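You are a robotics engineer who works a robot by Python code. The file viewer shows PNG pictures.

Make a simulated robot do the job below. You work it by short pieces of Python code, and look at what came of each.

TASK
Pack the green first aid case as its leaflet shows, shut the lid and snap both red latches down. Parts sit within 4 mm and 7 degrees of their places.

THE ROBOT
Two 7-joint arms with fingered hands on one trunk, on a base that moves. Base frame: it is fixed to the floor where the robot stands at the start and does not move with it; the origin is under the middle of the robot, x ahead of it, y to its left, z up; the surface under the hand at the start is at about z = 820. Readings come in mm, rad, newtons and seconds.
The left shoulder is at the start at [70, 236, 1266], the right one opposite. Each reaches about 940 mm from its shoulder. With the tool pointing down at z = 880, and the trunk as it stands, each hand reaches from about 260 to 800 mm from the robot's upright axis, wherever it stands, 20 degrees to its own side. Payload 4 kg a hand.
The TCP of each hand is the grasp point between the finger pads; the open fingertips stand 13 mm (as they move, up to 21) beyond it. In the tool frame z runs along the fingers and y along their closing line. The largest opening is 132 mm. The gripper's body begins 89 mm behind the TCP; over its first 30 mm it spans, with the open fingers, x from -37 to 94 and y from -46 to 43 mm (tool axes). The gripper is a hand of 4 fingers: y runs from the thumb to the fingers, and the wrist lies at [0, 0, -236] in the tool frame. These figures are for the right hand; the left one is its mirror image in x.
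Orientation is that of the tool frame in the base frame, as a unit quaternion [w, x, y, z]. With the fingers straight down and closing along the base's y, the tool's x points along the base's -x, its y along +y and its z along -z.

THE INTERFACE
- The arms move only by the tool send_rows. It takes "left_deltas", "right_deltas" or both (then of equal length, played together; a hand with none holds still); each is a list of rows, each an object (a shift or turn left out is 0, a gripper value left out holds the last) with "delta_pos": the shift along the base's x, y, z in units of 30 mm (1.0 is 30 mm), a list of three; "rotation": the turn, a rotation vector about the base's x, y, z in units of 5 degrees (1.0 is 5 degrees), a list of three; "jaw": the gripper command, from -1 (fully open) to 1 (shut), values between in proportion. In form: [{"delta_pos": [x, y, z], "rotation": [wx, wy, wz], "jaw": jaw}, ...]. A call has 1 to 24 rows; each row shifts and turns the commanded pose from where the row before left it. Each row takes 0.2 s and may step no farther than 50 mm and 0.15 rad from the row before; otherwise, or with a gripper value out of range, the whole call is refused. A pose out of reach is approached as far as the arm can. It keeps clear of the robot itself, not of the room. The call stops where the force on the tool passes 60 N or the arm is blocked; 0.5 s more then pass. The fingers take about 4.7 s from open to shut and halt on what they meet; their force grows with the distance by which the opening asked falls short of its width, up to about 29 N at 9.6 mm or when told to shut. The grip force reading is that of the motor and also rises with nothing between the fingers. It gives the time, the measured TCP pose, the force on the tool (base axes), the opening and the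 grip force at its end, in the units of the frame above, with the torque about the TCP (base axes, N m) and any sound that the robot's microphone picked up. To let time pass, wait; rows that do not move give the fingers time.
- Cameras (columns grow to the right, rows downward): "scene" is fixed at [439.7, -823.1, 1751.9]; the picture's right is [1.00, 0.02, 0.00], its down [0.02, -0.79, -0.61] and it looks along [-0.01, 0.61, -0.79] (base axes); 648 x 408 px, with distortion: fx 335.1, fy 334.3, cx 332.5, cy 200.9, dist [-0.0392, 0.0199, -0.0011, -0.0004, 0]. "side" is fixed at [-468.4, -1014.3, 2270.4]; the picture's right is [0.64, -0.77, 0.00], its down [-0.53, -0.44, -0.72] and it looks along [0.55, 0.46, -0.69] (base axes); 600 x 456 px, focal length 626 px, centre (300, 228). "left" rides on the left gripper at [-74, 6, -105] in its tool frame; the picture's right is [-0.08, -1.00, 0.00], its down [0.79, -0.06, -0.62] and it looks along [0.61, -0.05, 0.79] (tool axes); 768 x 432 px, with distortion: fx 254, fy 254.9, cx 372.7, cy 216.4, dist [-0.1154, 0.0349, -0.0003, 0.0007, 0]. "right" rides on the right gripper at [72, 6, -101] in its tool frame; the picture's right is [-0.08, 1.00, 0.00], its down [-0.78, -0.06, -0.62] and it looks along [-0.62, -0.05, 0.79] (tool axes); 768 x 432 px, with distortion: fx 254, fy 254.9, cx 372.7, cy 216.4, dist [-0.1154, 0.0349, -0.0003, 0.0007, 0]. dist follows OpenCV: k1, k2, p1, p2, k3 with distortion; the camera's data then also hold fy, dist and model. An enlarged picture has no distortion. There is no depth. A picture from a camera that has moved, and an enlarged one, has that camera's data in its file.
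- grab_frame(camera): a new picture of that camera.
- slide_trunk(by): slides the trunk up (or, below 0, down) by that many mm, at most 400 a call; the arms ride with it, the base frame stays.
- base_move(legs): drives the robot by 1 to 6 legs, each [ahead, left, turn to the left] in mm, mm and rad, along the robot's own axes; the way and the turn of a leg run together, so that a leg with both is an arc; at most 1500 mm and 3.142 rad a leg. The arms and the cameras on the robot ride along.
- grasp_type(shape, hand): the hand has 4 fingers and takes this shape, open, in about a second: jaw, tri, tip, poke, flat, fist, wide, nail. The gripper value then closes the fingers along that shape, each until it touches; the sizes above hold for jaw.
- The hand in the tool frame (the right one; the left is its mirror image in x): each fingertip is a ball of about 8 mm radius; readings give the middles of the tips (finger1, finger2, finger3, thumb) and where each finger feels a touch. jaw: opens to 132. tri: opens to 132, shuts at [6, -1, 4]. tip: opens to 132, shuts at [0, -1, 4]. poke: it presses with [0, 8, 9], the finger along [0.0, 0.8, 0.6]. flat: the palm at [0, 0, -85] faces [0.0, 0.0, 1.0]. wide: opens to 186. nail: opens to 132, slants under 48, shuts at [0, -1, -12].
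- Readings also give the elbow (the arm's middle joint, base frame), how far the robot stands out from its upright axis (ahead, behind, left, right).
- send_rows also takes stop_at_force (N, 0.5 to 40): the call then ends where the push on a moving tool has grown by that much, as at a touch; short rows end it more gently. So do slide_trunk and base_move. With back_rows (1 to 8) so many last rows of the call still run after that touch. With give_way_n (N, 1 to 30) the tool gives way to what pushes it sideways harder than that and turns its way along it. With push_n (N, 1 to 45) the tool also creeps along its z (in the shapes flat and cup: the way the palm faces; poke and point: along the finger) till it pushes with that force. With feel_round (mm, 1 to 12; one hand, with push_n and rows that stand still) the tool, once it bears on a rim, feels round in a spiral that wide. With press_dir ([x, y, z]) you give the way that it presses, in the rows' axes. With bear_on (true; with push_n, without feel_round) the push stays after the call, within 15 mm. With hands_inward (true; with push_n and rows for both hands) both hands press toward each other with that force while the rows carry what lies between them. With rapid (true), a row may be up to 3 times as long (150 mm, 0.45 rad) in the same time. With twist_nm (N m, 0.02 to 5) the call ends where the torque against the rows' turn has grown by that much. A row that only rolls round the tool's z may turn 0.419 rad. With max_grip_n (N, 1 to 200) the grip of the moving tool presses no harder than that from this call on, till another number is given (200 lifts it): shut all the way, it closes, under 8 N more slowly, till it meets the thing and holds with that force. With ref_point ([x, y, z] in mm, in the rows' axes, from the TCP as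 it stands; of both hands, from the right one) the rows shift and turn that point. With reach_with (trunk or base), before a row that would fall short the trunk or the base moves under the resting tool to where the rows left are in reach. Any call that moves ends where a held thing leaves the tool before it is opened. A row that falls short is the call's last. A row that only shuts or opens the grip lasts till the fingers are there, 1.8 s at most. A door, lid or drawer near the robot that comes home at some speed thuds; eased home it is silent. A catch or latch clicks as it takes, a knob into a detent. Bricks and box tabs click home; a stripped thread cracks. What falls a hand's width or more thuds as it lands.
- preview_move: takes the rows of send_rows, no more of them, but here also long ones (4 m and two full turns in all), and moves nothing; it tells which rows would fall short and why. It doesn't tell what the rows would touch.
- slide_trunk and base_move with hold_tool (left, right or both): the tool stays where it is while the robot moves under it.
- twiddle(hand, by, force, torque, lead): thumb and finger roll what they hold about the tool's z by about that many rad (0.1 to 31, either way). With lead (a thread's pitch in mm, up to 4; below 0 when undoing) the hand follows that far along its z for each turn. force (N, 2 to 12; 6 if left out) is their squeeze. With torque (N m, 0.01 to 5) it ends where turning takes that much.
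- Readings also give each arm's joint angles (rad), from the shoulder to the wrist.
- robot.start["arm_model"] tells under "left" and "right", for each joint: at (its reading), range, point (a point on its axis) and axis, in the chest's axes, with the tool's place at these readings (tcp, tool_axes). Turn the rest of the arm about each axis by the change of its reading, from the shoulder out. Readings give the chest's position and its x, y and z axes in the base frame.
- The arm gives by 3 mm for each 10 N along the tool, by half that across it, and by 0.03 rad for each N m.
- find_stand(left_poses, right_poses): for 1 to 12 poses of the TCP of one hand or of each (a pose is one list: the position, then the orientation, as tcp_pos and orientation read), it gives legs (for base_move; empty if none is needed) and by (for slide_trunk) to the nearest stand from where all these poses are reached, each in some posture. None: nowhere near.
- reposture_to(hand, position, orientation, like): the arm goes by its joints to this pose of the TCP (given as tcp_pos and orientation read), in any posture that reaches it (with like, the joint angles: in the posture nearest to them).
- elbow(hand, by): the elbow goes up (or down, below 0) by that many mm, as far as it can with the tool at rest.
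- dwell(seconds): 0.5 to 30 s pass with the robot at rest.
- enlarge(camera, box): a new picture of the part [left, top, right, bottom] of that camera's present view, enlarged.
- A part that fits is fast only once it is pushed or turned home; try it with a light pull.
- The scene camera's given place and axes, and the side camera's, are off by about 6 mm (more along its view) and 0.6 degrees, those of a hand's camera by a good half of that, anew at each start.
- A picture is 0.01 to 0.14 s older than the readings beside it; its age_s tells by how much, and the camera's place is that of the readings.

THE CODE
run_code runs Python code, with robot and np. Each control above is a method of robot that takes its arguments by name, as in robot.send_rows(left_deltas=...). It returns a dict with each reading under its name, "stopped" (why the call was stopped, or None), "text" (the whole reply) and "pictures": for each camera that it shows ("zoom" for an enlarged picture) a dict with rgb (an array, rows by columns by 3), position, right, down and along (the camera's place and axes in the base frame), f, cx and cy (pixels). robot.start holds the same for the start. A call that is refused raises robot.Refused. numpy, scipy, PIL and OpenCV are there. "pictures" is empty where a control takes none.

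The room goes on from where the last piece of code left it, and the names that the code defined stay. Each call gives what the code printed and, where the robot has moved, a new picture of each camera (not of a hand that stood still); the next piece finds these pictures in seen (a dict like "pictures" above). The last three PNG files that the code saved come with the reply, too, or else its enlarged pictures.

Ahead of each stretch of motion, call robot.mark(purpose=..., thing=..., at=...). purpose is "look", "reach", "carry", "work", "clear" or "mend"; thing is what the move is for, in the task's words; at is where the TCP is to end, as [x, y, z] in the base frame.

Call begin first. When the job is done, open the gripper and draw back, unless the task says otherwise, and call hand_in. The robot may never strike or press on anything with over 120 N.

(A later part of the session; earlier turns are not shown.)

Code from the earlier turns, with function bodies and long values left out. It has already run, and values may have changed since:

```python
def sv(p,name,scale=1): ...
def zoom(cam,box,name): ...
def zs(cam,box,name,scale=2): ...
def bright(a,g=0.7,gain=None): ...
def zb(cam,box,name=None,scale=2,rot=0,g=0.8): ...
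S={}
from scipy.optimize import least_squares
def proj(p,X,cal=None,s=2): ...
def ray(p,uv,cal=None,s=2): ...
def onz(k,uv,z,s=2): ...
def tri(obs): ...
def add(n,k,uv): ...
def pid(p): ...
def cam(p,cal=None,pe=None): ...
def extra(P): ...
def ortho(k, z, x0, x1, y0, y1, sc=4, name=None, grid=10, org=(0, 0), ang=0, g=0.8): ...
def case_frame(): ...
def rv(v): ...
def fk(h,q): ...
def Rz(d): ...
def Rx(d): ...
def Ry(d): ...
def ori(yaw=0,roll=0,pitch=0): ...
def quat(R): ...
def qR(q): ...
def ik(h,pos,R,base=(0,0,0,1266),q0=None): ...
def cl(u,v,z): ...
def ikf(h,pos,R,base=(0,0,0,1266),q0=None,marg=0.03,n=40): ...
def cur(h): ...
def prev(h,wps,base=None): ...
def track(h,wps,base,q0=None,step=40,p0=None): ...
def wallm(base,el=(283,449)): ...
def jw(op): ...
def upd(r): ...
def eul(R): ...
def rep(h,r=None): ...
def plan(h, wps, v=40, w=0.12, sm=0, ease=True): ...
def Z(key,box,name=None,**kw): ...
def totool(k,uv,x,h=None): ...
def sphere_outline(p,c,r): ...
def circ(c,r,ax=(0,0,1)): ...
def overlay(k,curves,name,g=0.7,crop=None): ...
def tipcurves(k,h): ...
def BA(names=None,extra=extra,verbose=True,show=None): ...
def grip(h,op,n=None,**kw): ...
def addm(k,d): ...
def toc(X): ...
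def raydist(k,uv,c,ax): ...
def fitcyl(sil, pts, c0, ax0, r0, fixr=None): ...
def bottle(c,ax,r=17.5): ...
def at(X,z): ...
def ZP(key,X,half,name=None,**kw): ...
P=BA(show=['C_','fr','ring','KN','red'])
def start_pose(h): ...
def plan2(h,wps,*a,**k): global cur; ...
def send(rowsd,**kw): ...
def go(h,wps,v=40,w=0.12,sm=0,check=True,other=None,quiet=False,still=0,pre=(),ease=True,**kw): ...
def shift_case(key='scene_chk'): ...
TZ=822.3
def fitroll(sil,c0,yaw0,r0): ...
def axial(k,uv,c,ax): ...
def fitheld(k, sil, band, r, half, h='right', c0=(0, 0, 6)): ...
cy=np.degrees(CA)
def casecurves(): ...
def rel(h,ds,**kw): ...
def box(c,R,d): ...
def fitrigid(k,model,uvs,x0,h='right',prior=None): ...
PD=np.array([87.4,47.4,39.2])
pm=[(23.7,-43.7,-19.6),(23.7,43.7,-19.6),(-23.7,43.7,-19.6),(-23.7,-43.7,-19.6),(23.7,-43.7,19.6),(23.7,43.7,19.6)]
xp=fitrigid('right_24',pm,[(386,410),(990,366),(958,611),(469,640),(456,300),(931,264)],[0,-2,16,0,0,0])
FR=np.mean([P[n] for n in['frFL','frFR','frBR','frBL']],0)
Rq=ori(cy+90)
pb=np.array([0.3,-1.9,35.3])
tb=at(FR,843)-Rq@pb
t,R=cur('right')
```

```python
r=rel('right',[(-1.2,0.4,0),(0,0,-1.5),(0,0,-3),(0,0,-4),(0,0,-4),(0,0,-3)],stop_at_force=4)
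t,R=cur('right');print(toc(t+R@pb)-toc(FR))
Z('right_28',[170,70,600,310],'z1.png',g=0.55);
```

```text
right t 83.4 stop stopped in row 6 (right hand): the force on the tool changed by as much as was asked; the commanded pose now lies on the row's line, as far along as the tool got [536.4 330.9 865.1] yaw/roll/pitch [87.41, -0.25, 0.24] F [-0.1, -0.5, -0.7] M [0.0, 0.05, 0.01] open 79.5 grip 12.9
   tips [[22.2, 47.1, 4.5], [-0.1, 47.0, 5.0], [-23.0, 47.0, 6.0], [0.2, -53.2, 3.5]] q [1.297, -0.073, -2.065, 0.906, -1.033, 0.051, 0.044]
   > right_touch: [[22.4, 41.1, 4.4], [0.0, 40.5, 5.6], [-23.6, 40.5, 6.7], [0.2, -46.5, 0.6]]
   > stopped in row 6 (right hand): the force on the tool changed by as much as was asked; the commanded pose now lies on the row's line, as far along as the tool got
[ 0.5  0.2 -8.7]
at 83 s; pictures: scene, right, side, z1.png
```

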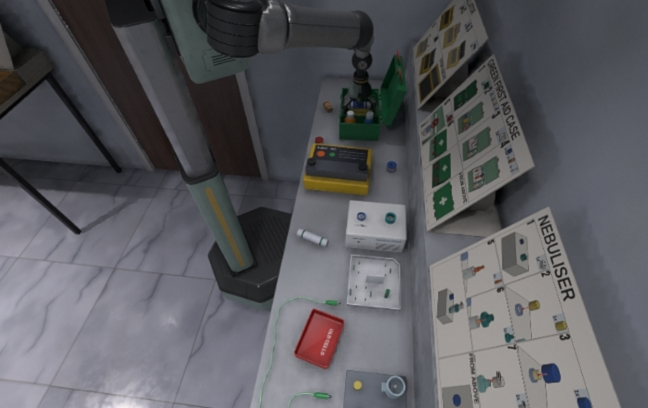

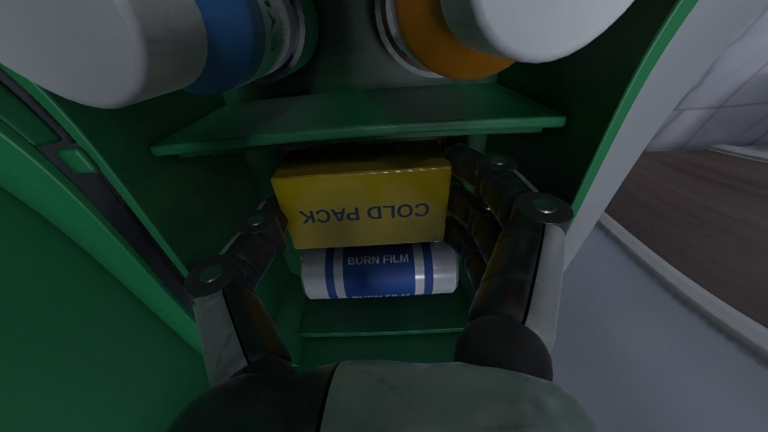

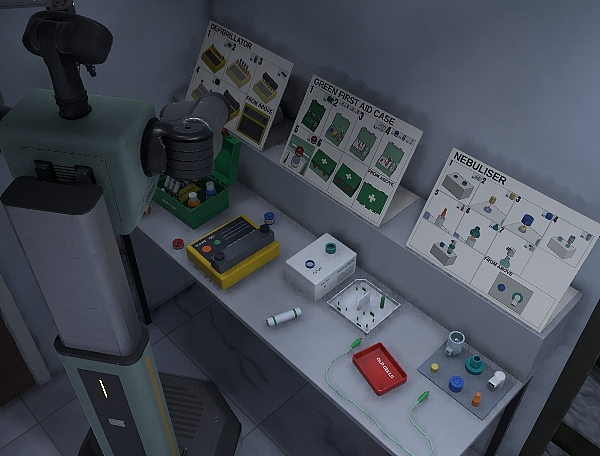

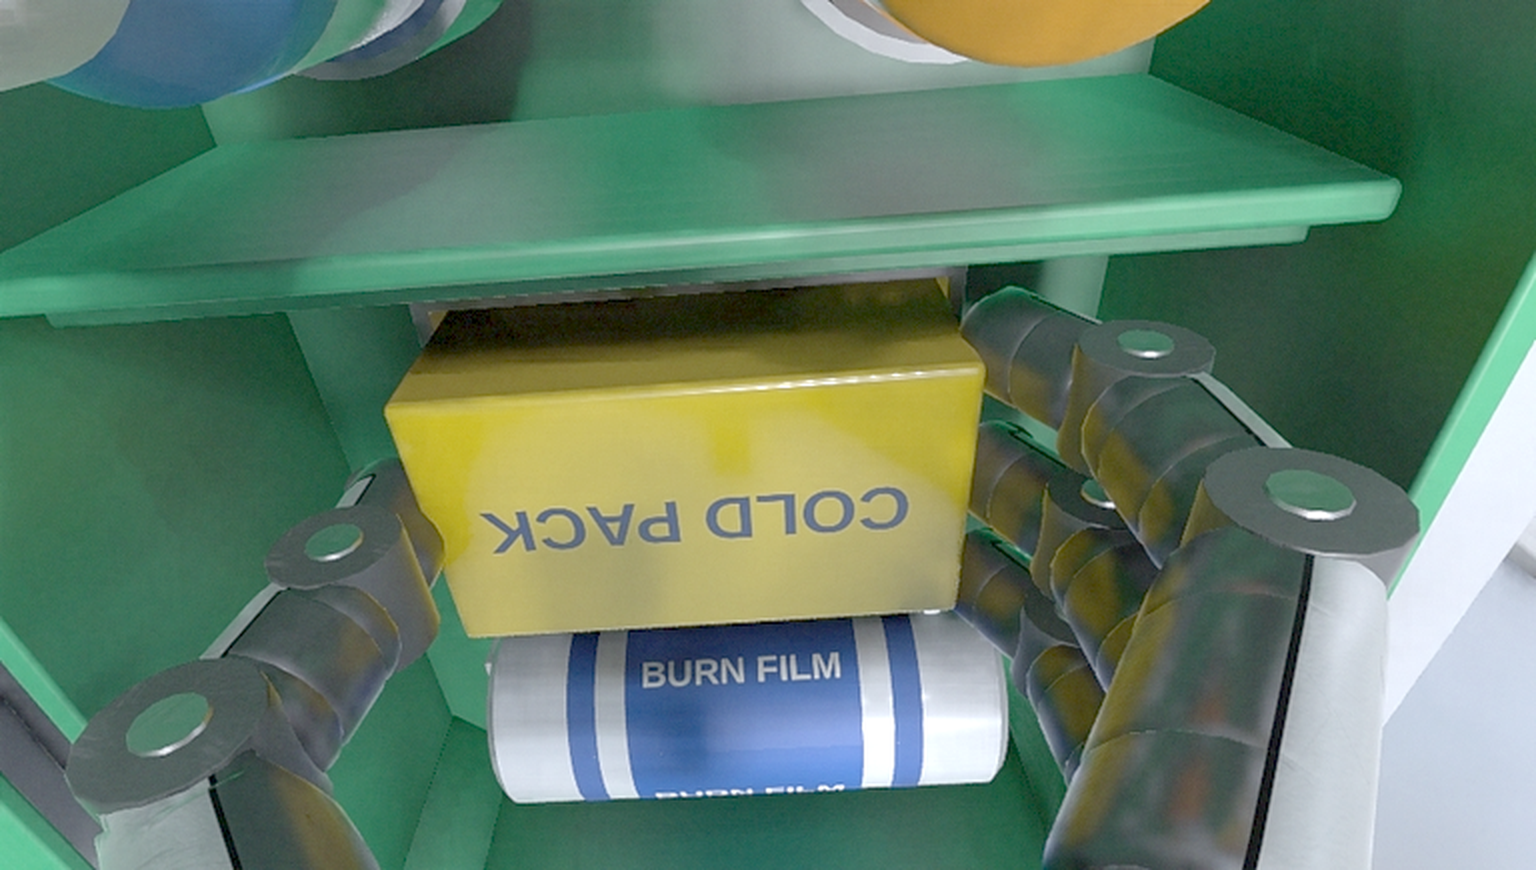

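```python
d1=P['T_BR']-P['T_FR'];d2=P['T_FL']-P['T_FR'];d3=P['T_BL1']-P['T_FL'];d4=P['T_BL2']-P['T_BR']
TY=np.degrees(np.mean([np.arctan2(d1[1],d1[0]),np.arctan2(-d2[0],d2[1]),np.arctan2(d3[1],d3[0]),np.arctan2(-d4[0],d4[1])]))
TC=at((P['T_FL']+P['T_BR'])/2,TZ)
def tot(X): return Rz(-TY)@(np.array(X)-TC)
print(TC,TY,{n:tot(P[n]) for n in P if n[:2]=='T_' or n[:3]=='fin'})
FIN=(P['fin_F']+P['fin_B'])/2
t,R=cur('right')
robot.mark(purpose='clear',thing='cold pack',at=(t+[0,0,100]).tolist())
r=send({'right':[{'jaw':jw(94)}]});rep('right')
r=go('right',[(t+[0,0,45],None)],v=18,quiet=True)
Z('right_29',[170,70,600,310])
overlay('right_29',casecurves()[:2]+box(at(FR,846.5),Rz(cy),PD),'z2.png',g=0.55);
robot.mark(purpose='reach',thing='white tray',at=at(FIN,863).tolist())
r=go('right',[(t+[0,0,85],None),(t+[-5,-30,125],None,40),([530,-150,990],ori(15)),(at(FIN,975)+[0,25,0],ori(TY)),(at(FIN,905),ori(TY))],v=44,sm=12)
Z('right_30',[200,70,560,290])
overlay('right_30',[[P[n] for n in['T_FL','T_FR','T_BR','T_BL2','T_BL1','T_FL']],[P['fin_F'],P['fin_B']],circ(P['T_peg'],5)],'z1.png');
```

```text
[ 553.6 -408.1  822.3] -5.746022193735229 {'T_FL': array([-74.5,  78.6,  14.4]), 'T_FR': array([-74.5, -79.1,  14.6]), 'T_BR': array([ 74.5, -78.6,  14.4]), 'T_BL1': array([55.5, 78.3, 14.7]), 'T_BL2': array([74.6, 59.7, 14.3]), 'T_peg': array([ 35.3, -40. ,  44.2]), 'T_FRb': array([-74.6, -79.1,  -0.7]), 'T_FLb': array([-75. ,  78.6,  -0.7]), 'fin_F': array([-25.4,   0.2,  52. ]), 'fin_B': array([25.5,  0.6, 50.9])}
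right t 84.8 stop None [535.7 331.3 864.2] yaw/roll/pitch [87.41, -0.33, 0.32] F [-1.0, 0.5, -0.4] M [0.03, 0.01, -0.01] open 94.3 grip 0.0
   tips [[23.5, 55.5, 5.7], [0.5, 53.8, 6.1], [-23.3, 54.2, 6.3], [-0.5, -57.0, 4.3]] q [1.295, -0.073, -2.065, 0.902, -1.035, 0.051, 0.044]
   > left_mean force: [-0.21, 0.0, -0.32]
   > right_mean force: [0.05, 0.05, 0.01]
21 rows; target [ 553.7 -407.7  905. ] cmd [ 553.8 -408.1  904.8]
right t 91.4 stop None [ 554.  -409.7  904.7] yaw/roll/pitch [-5.62, -0.01, 0.23] F [-0.1, -0.6, 0.9] M [-0.03, -0.01, 0.01] open 39.2 grip 0.0
   tips [[22.8, 27.9, 5.6], [0.1, 27.6, 4.9], [-23.1, 28.0, 4.9], [-0.5, -29.9, 4.0]] q [1.419, 1.765, -2.211, 1.595, -0.782, 0.012, 0.429]
at 91 s; pictures: scene, right, side, z2.png, z1.png
```

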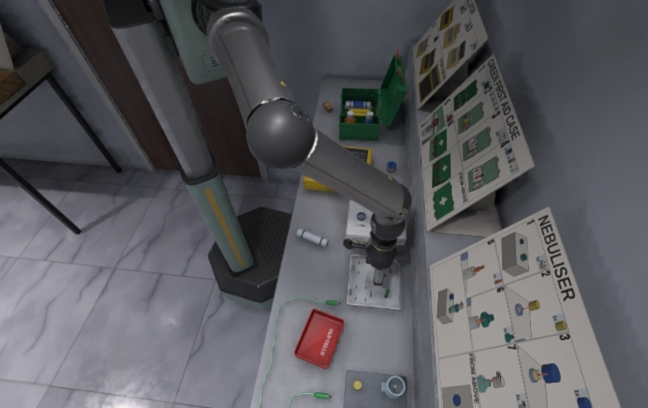

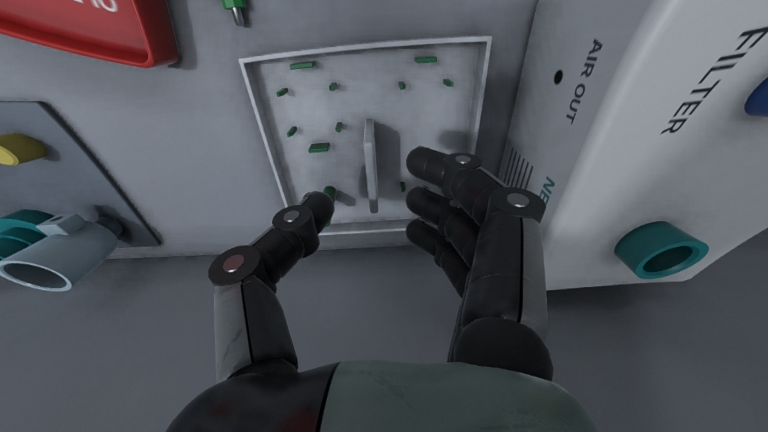

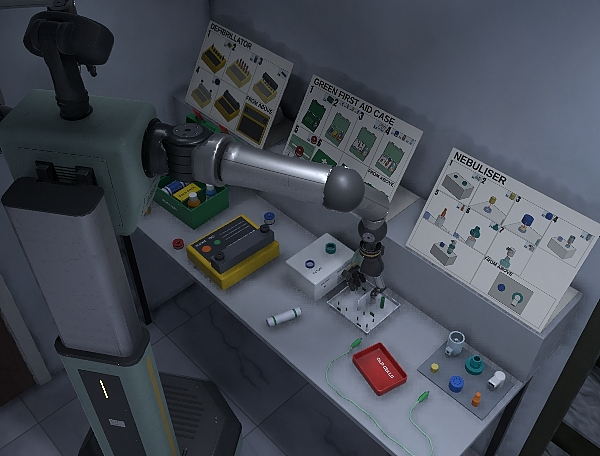

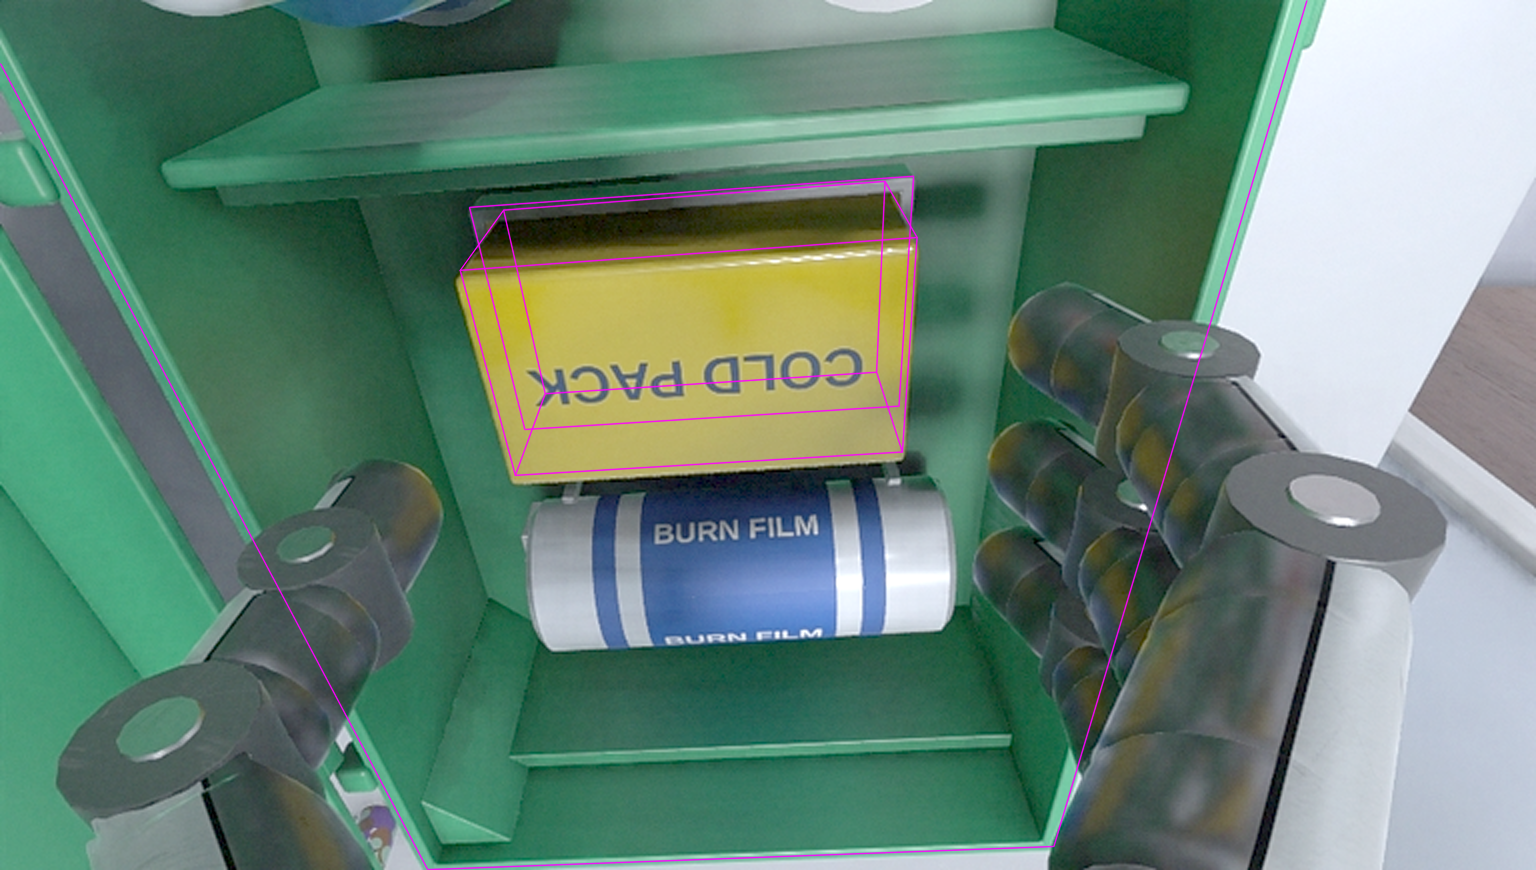

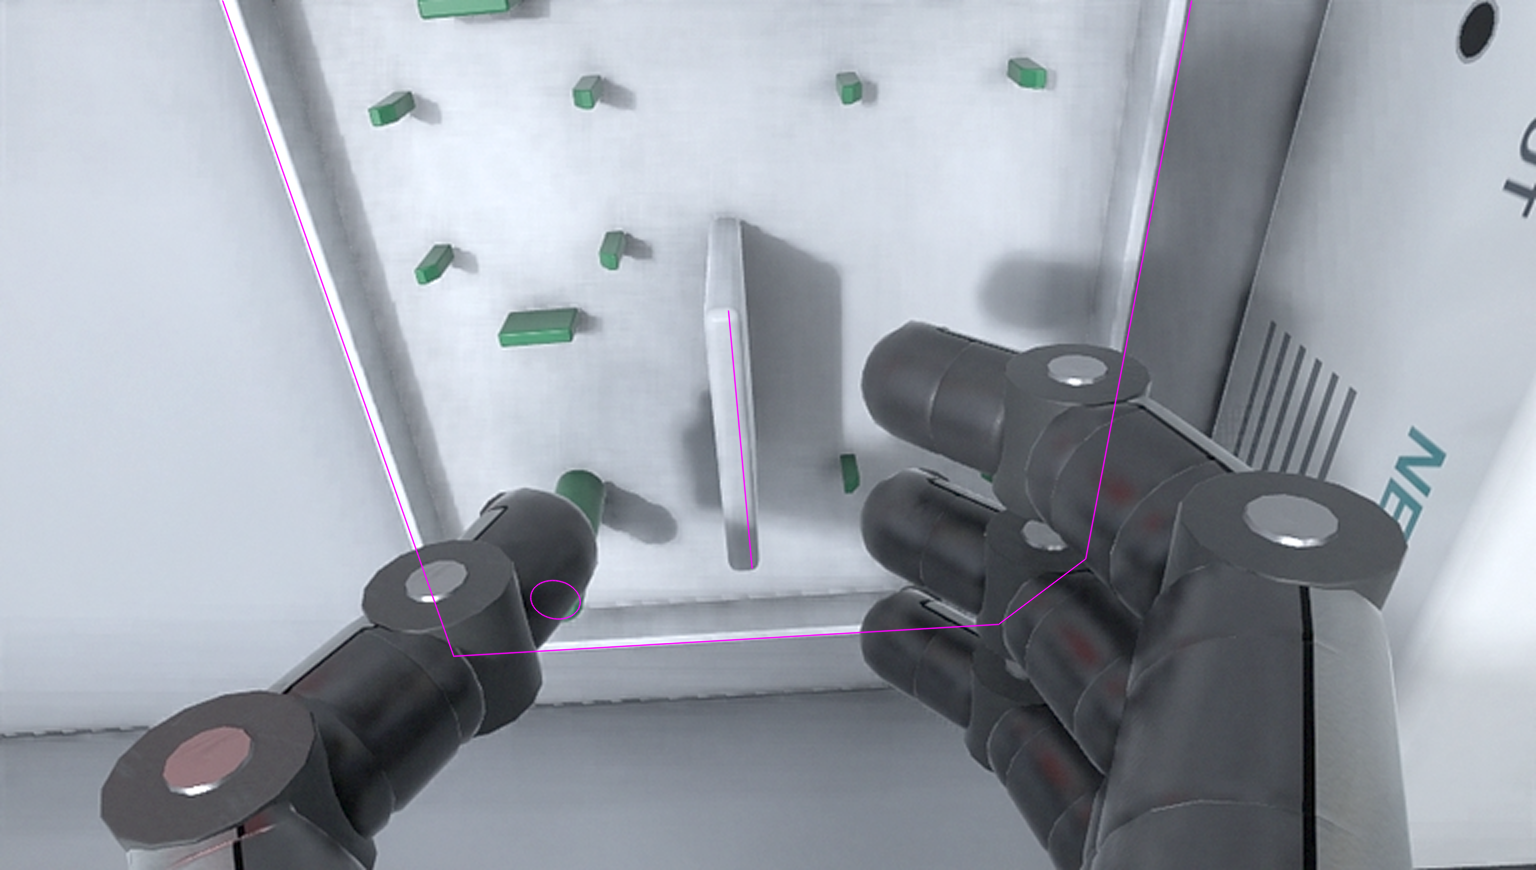

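```python
TO={'B_FR':{'right_30':(374,118),'right_tray':(731,261),'side_tray':(497,549)},
'B_FL':{'right_30':(587,101),'right_1b':(494,347),'right_tray':(899,262),'side_tray':(400,475)},
'B_BR':{'right_30':(420,277),'right_1b':(350,500),'right_tray':(781,374),'side_tray':(563,493)},
'B_BL':{'right_30':(612,263),'right_1b':(545,465),'right_tray':(941,377),'side_tray':(465,420)},
'B_sB':{'right_30':(537,339),'right_1b':(478,529),'right_tray':(889,427),'side_tray':(549,433)},
'B_sF':{'right_tray':(797,190),'side_tray':(414,546),'right_4':(577,664),'right_3':(588,727)},
'G_FR':{'right_30':(844,97),'right_1b':(753,303),'right_tray':(1105,276),'side_tray':(291,383)},
'G_FL':{'right_30':(1041,80),'right_1b':(946,267),'right_tray':(1251,278),'side_tray':(206,320)},
'G_BR':{'right_30':(847,487),'right_1b':(854,621),'right_tray':(1194,574),'side_tray':(474,235)},
'G_BL':{'right_1b':(1024,593),'right_tray':(1322,577),'side_tray':(390,174)},
'G_sF':{'right_1b':(829,206),'right_tray':(1166,209),'side_tray':(211,385)},
'G_sB':{'right_1b':(952,648),'right_tray':(1274,619),'side_tray':(466,183)}}
TM={n:tot(tri(o)) for n,o in TO.items()};TM.update({n:tot(P[n]) for n in P if n[:2]=='T_' or n[:3]=='fin'})
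for n in TO: print(n,TM[n])
ZP('scene_30',cl(0,0,870),110,'z2.png');print(shift_case())
g=at(TC,864)+ori(TY)@np.array([0,0.5,0])
r=go('right',[(g,ori(TY),22)],v=12)
t,R=cur('right');print(R.T@(at(TC,860)-t))
Z('right_31',[160,20,600,290],'z1.png');
```

```text
B_FR [-50.8 -58.8  16.4]
B_FL [-50.5 -21.9  15.3]
B_BR [-23.  -58.7  16.2]
B_BL [-22.7 -21.7  15.6]
B_sB [ -7.7 -40.1  12.9]
B_sF [-65.8 -40.6  13.1]
G_FR [-47.4  22.8  13.2]
G_FL [-47.6  56.2  13.2]
G_BR [32.2 23.1 13.3]
G_BL [31.8 56.5 13.8]
G_sF [-63.   40.   11.5]
G_sB [47.2 39.9 10.8]
[([0.2, 0.2], 0.96), ([0.5, 0.2], 0.98), ([0.0, 0.0], 1.0), ([0.0, 0.0], 0.99)]
5 rows; target [ 553.6 -407.6  864. ] cmd [ 553.6 -407.2  864. ]
right t 93.6 stop None [ 551.5 -408.1  862.9] yaw/roll/pitch [-5.62, 0.01, -0.11] F [-0.2, -0.2, 0.3] M [-0.03, 0.02, 0.01] open 22.7 grip 0.1
   tips [[23.3, 19.3, 4.9], [0.4, 18.9, 4.4], [-22.7, 18.7, 5.5], [0.0, -20.8, 3.6]] q [1.29, 1.639, -2.288, 1.522, -0.569, 0.059, 0.511]
[-2.1  0.2  2.9]
at 94 s; pictures: scene, right, side, z2.png, z1.png
```

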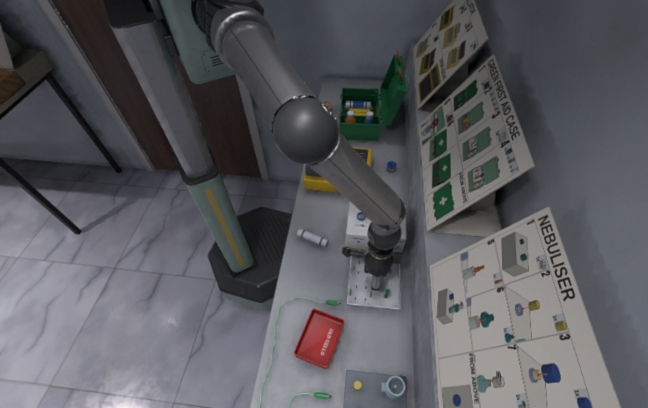

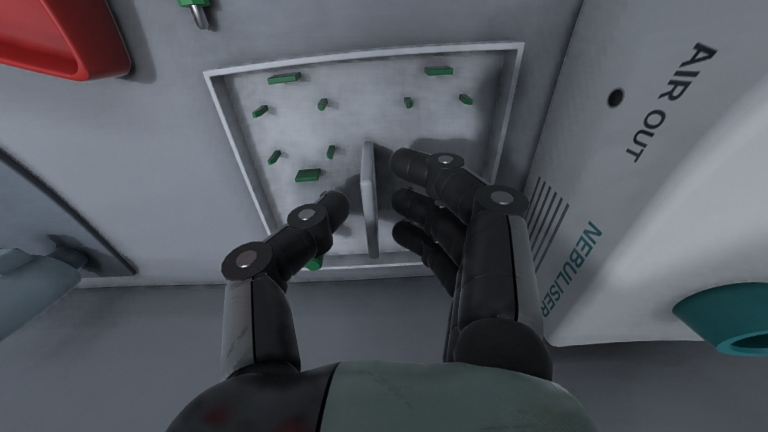

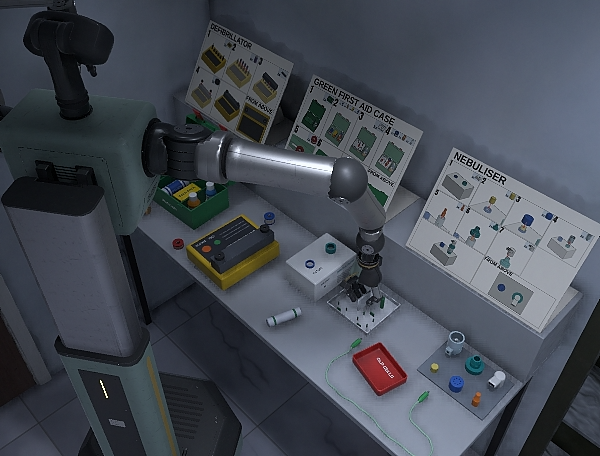

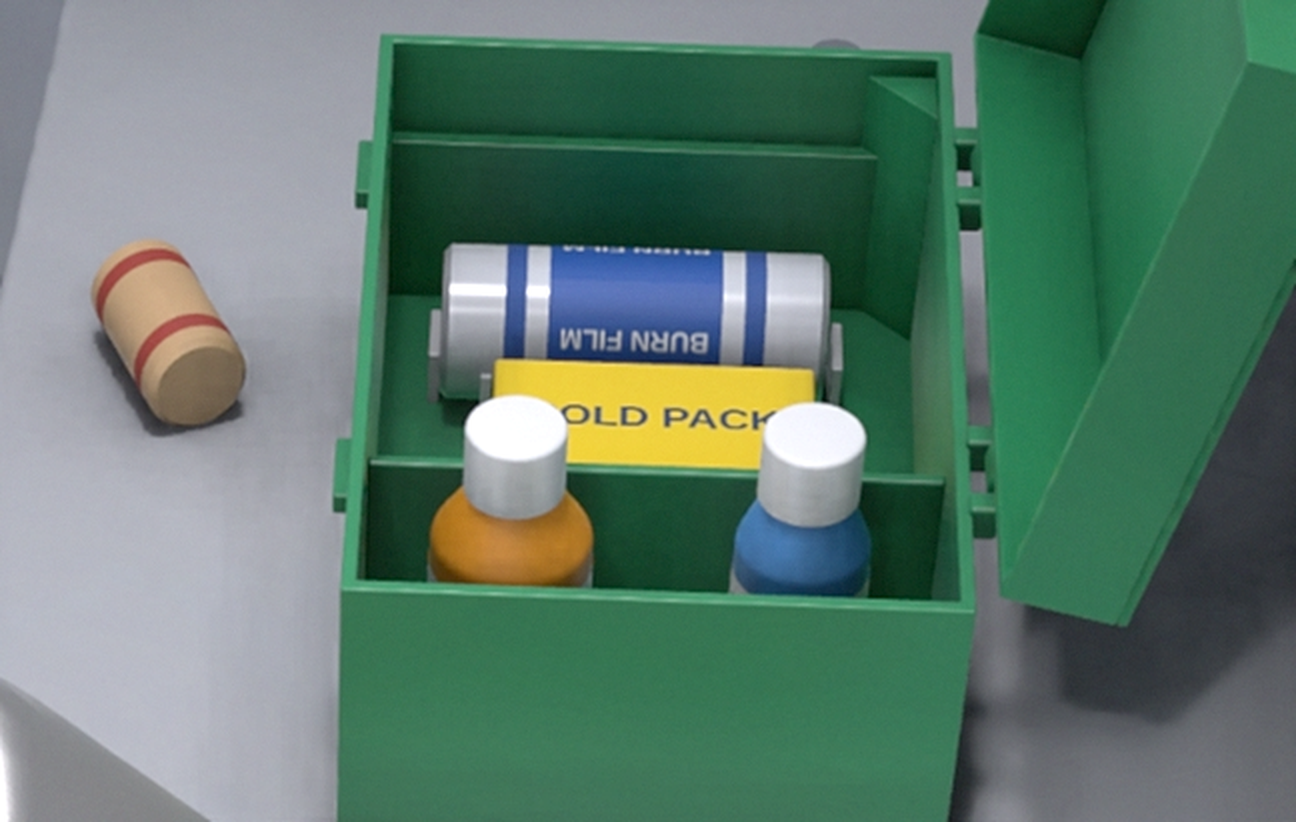

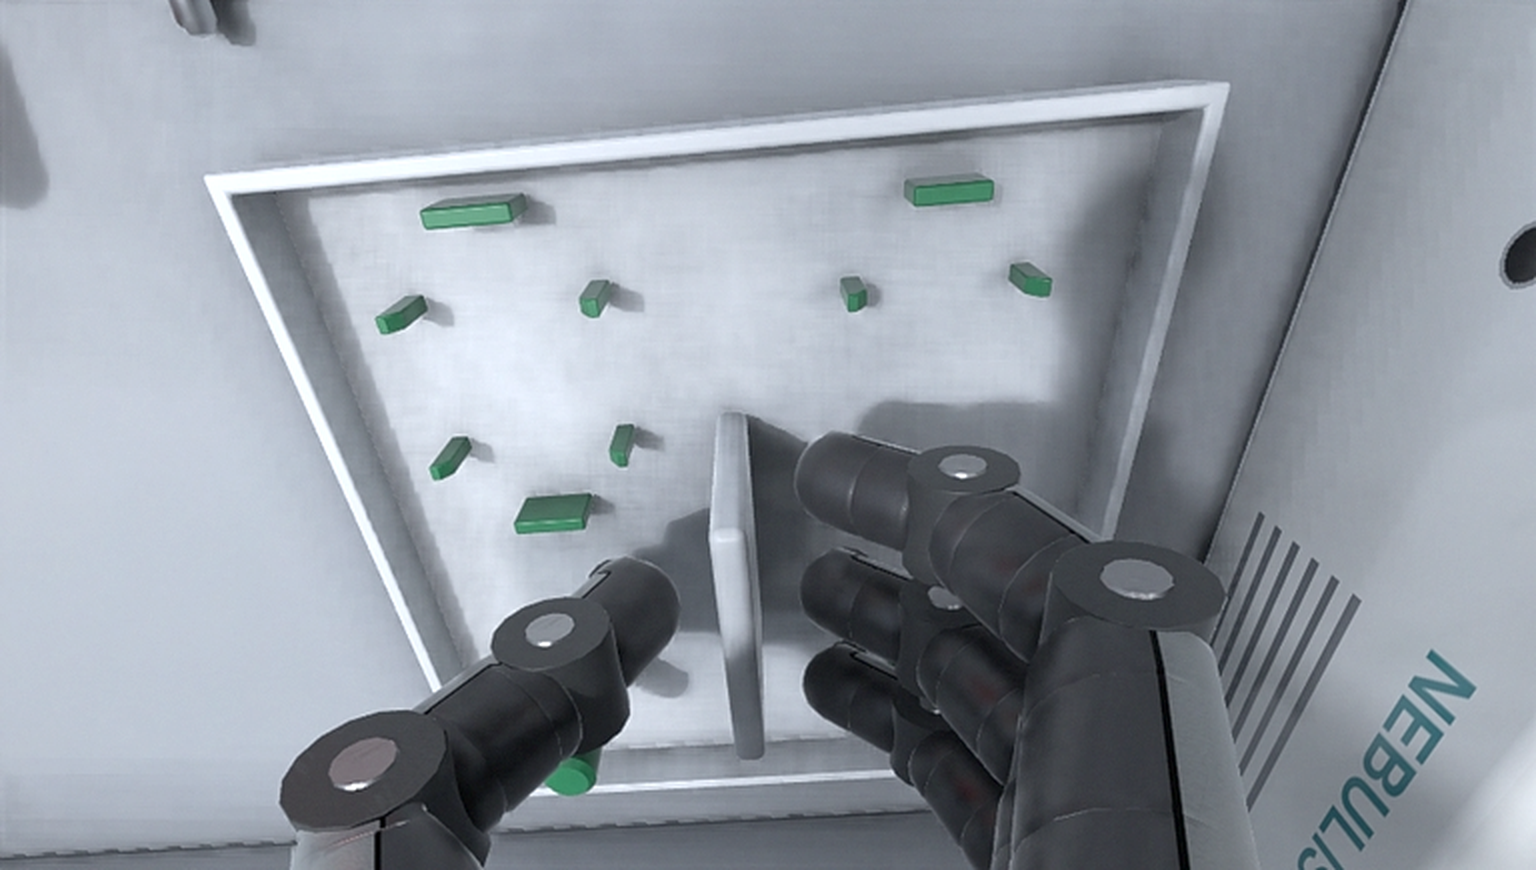

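```python
r=send({'right':[{'delta_pos':[1.5/30,0,0],'jaw':1.0},{'jaw':1.0}]},max_grip_n=20);rep('right')
Z('right_32',[160,20,600,290],'z1.png');
```

```text
right t 94.5 stop None [ 554.  -408.7  863.6] yaw/roll/pitch [-5.62, 0.01, -0.11] F [0.1, 0.3, 1.2] M [0.0, 0.01, -0.01] open 6.5 grip 0.1
   tips [[22.7, 12.0, 4.4], [0.5, 11.4, 4.7], [-22.8, 11.5, 5.3], [-0.1, -12.5, 4.5]] q [1.29, 1.635, -2.286, 1.517, -0.571, 0.063, 0.513]
at 94 s; pictures: scene, right, side, z1.png
```

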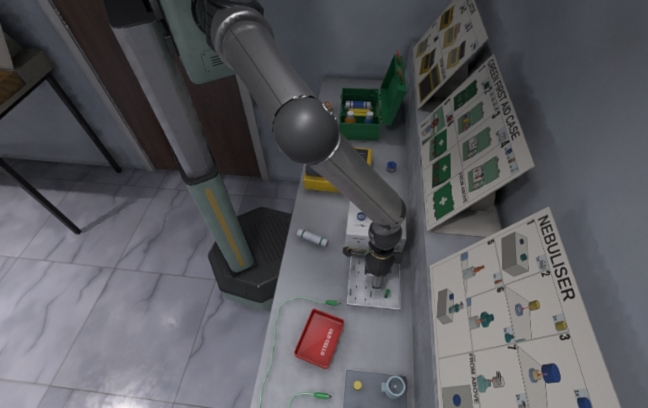

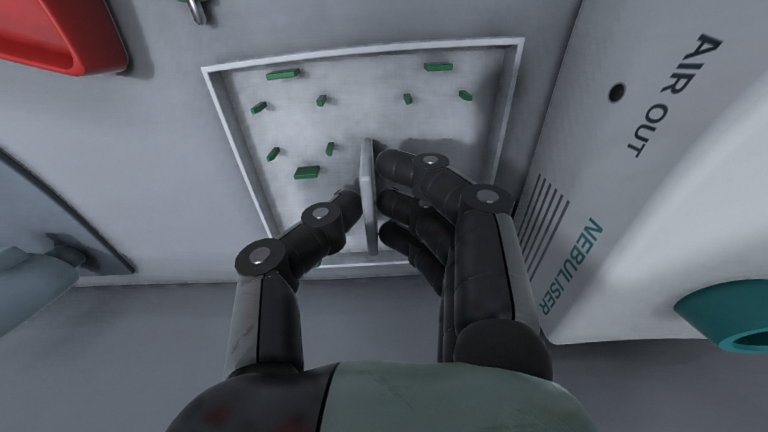

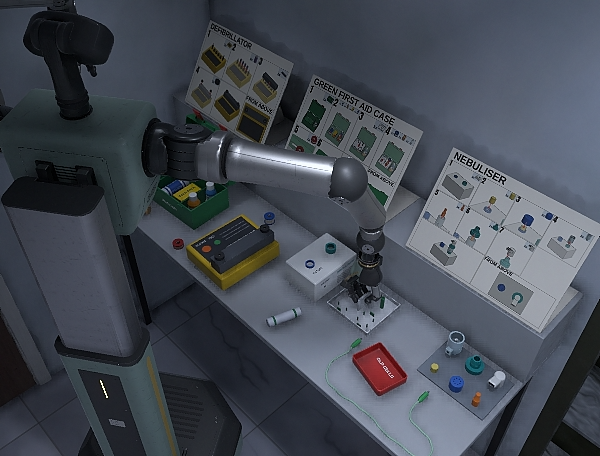

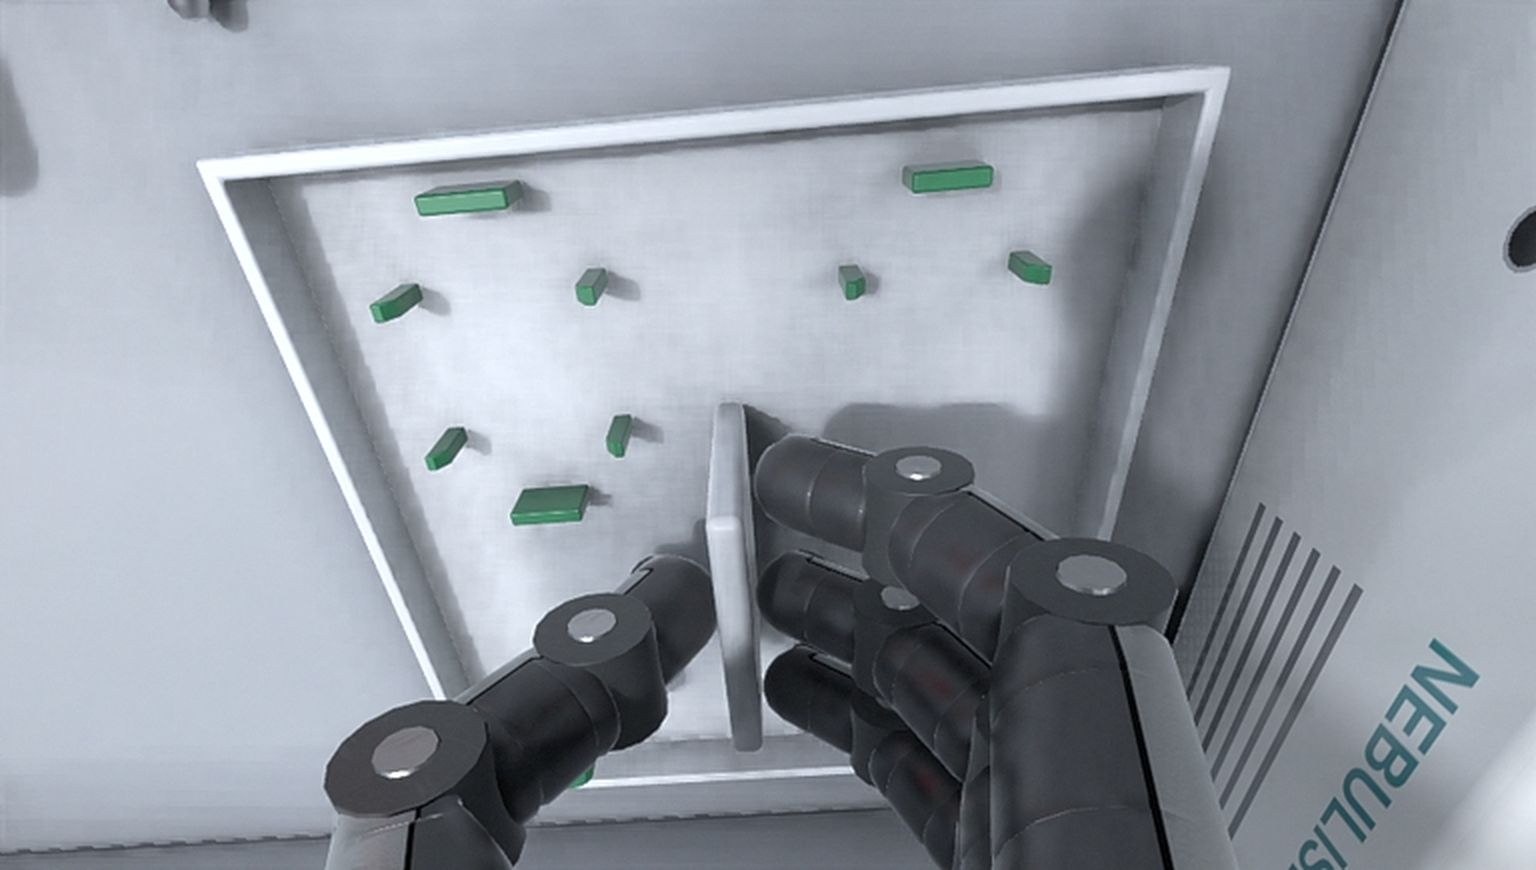

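```python
r=upd(robot.dwell(seconds=0.5));rep('right')
Z('right_32',[160,20,600,290],'z1.png');
```

```text
right t 95.0 stop None [ 554.  -408.6  863.8] yaw/roll/pitch [-5.62, 0.01, -0.11] F [-0.1, 0.2, 0.4] M [-0.03, 0.02, 0.02] open 1.9 grip 18.2
   tips [[22.8, 9.3, 5.3], [0.2, 9.1, 4.5], [-23.0, 8.9, 4.5], [-0.1, -12.5, 4.5]] q [1.29, 1.635, -2.286, 1.515, -0.571, 0.063, 0.513]
   > left_mean force: [-0.09, 0.09, 0.09]
   > right_mean force: [0.38, 0.02, 0.92]
   > right_touch: [[23.9, 2.5, 4.8], [-0.4, 1.9, 5.0], [-23.5, 1.9, 4.7], [0.5, -3.6, 3.8]]
at 95 s; pictures: scene, right, side, z1.png
```

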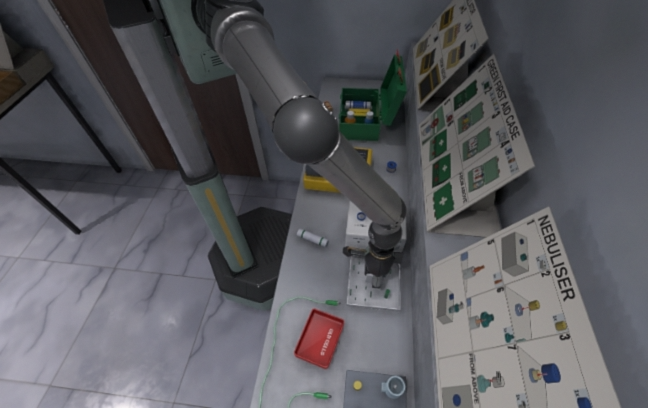

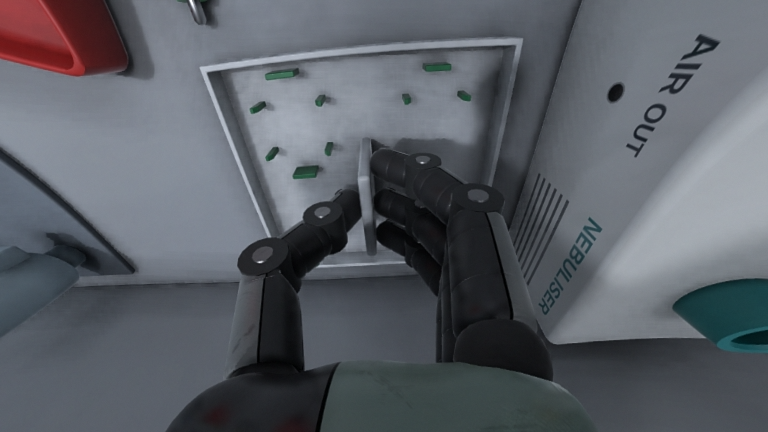

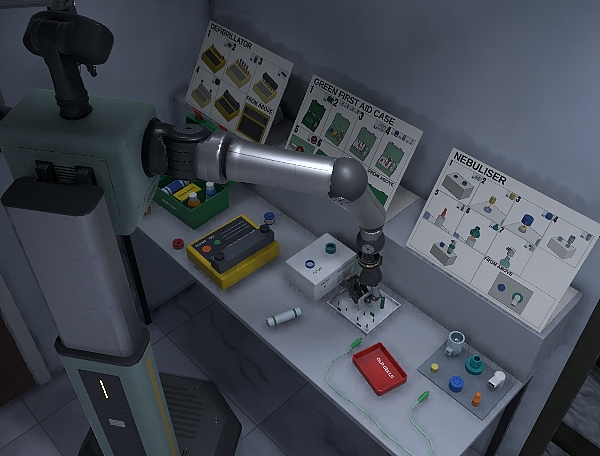

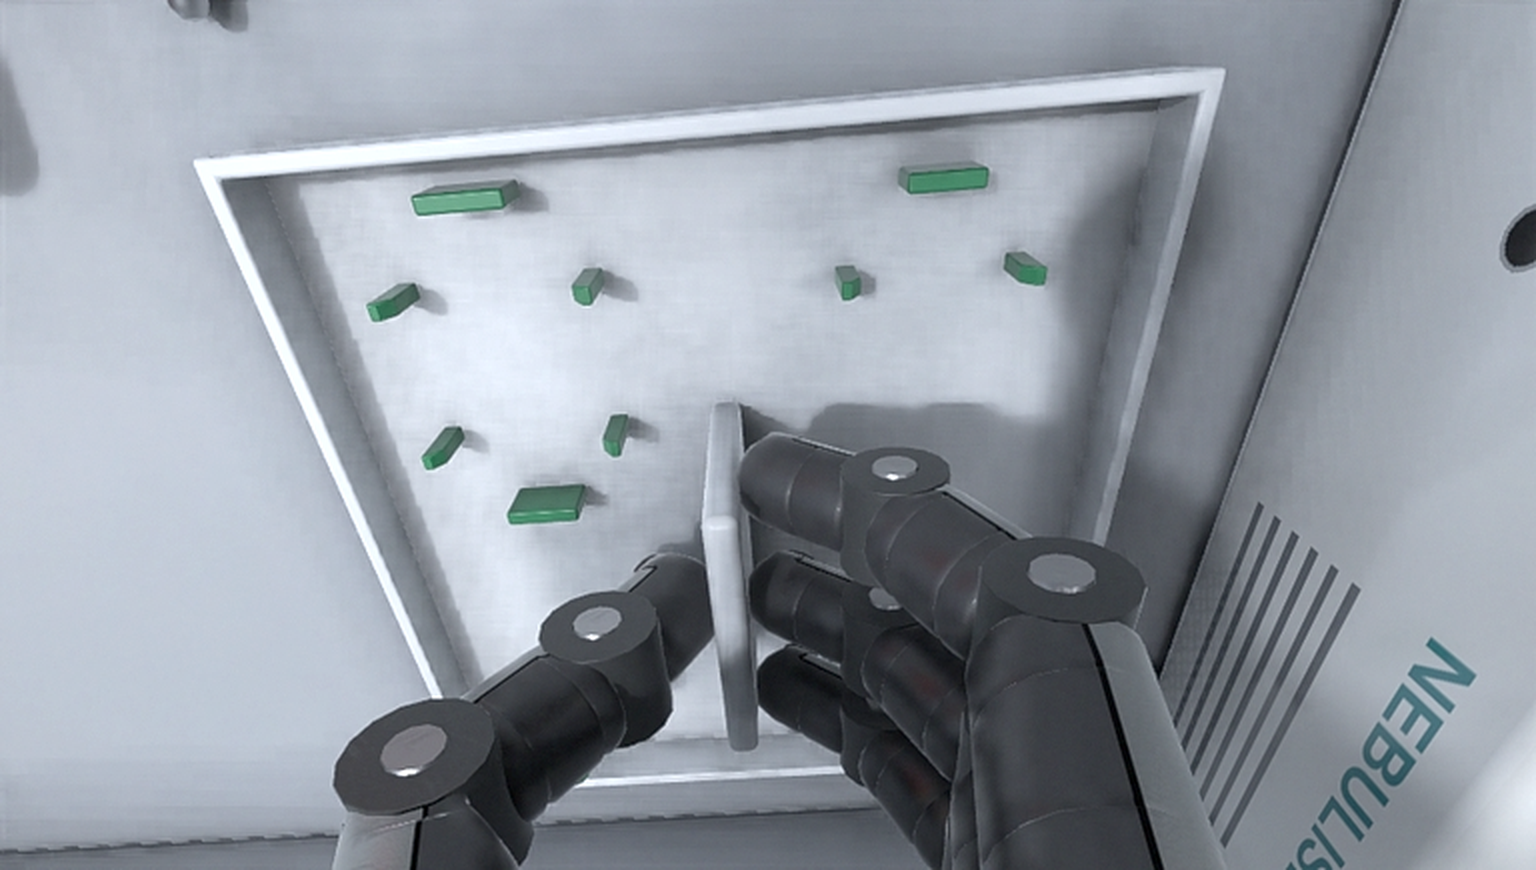

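```python
t,R=cur('right');Rt=ori(cy)
robot.mark(purpose='carry',thing='white tray',at=cl(0,36.5,919).tolist())
r=go('right',[(t+[-2,-2,100],None),(t+[-10,10,150],None),(cl(0,-20,1015),Rt),(cl(0,36,1000),Rt),(cl(0,36,968),Rt)],v=42,sm=12)
Z('right_33',[160,20,600,290],'z1.png');
ZP('left_33',cl(0,30,915),100,'z2.png',g=0.6);
ZP('scene_33',cl(0,30,915),100,'z3.png');
```

```text
24 rows; target [539.2 362.  968. ] cmd [539.5 362.4 968.1]
right t 100.4 stop None [540.3 364.9 968.2] yaw/roll/pitch [-3.21, 0.11, 0.12] F [0.8, -0.3, -1.4] M [0.0, 0.0, 0.01] open 1.4 grip 20.1
   tips [[23.3, 9.6, 5.1], [1.3, 8.6, 5.2], [-23.2, 7.1, 4.9], [0.7, -10.1, 3.1]] q [1.487, -0.093, -2.012, 0.998, -1.152, 0.157, 1.703]
   > right_touch: [[22.9, 3.0, 3.6], [-0.9, 2.6, 4.9], [-23.7, 2.4, 4.9], [-0.2, -2.8, 3.8]]
at 100 s; pictures: scene, right, side, z1.png, z2.png, z3.png
```

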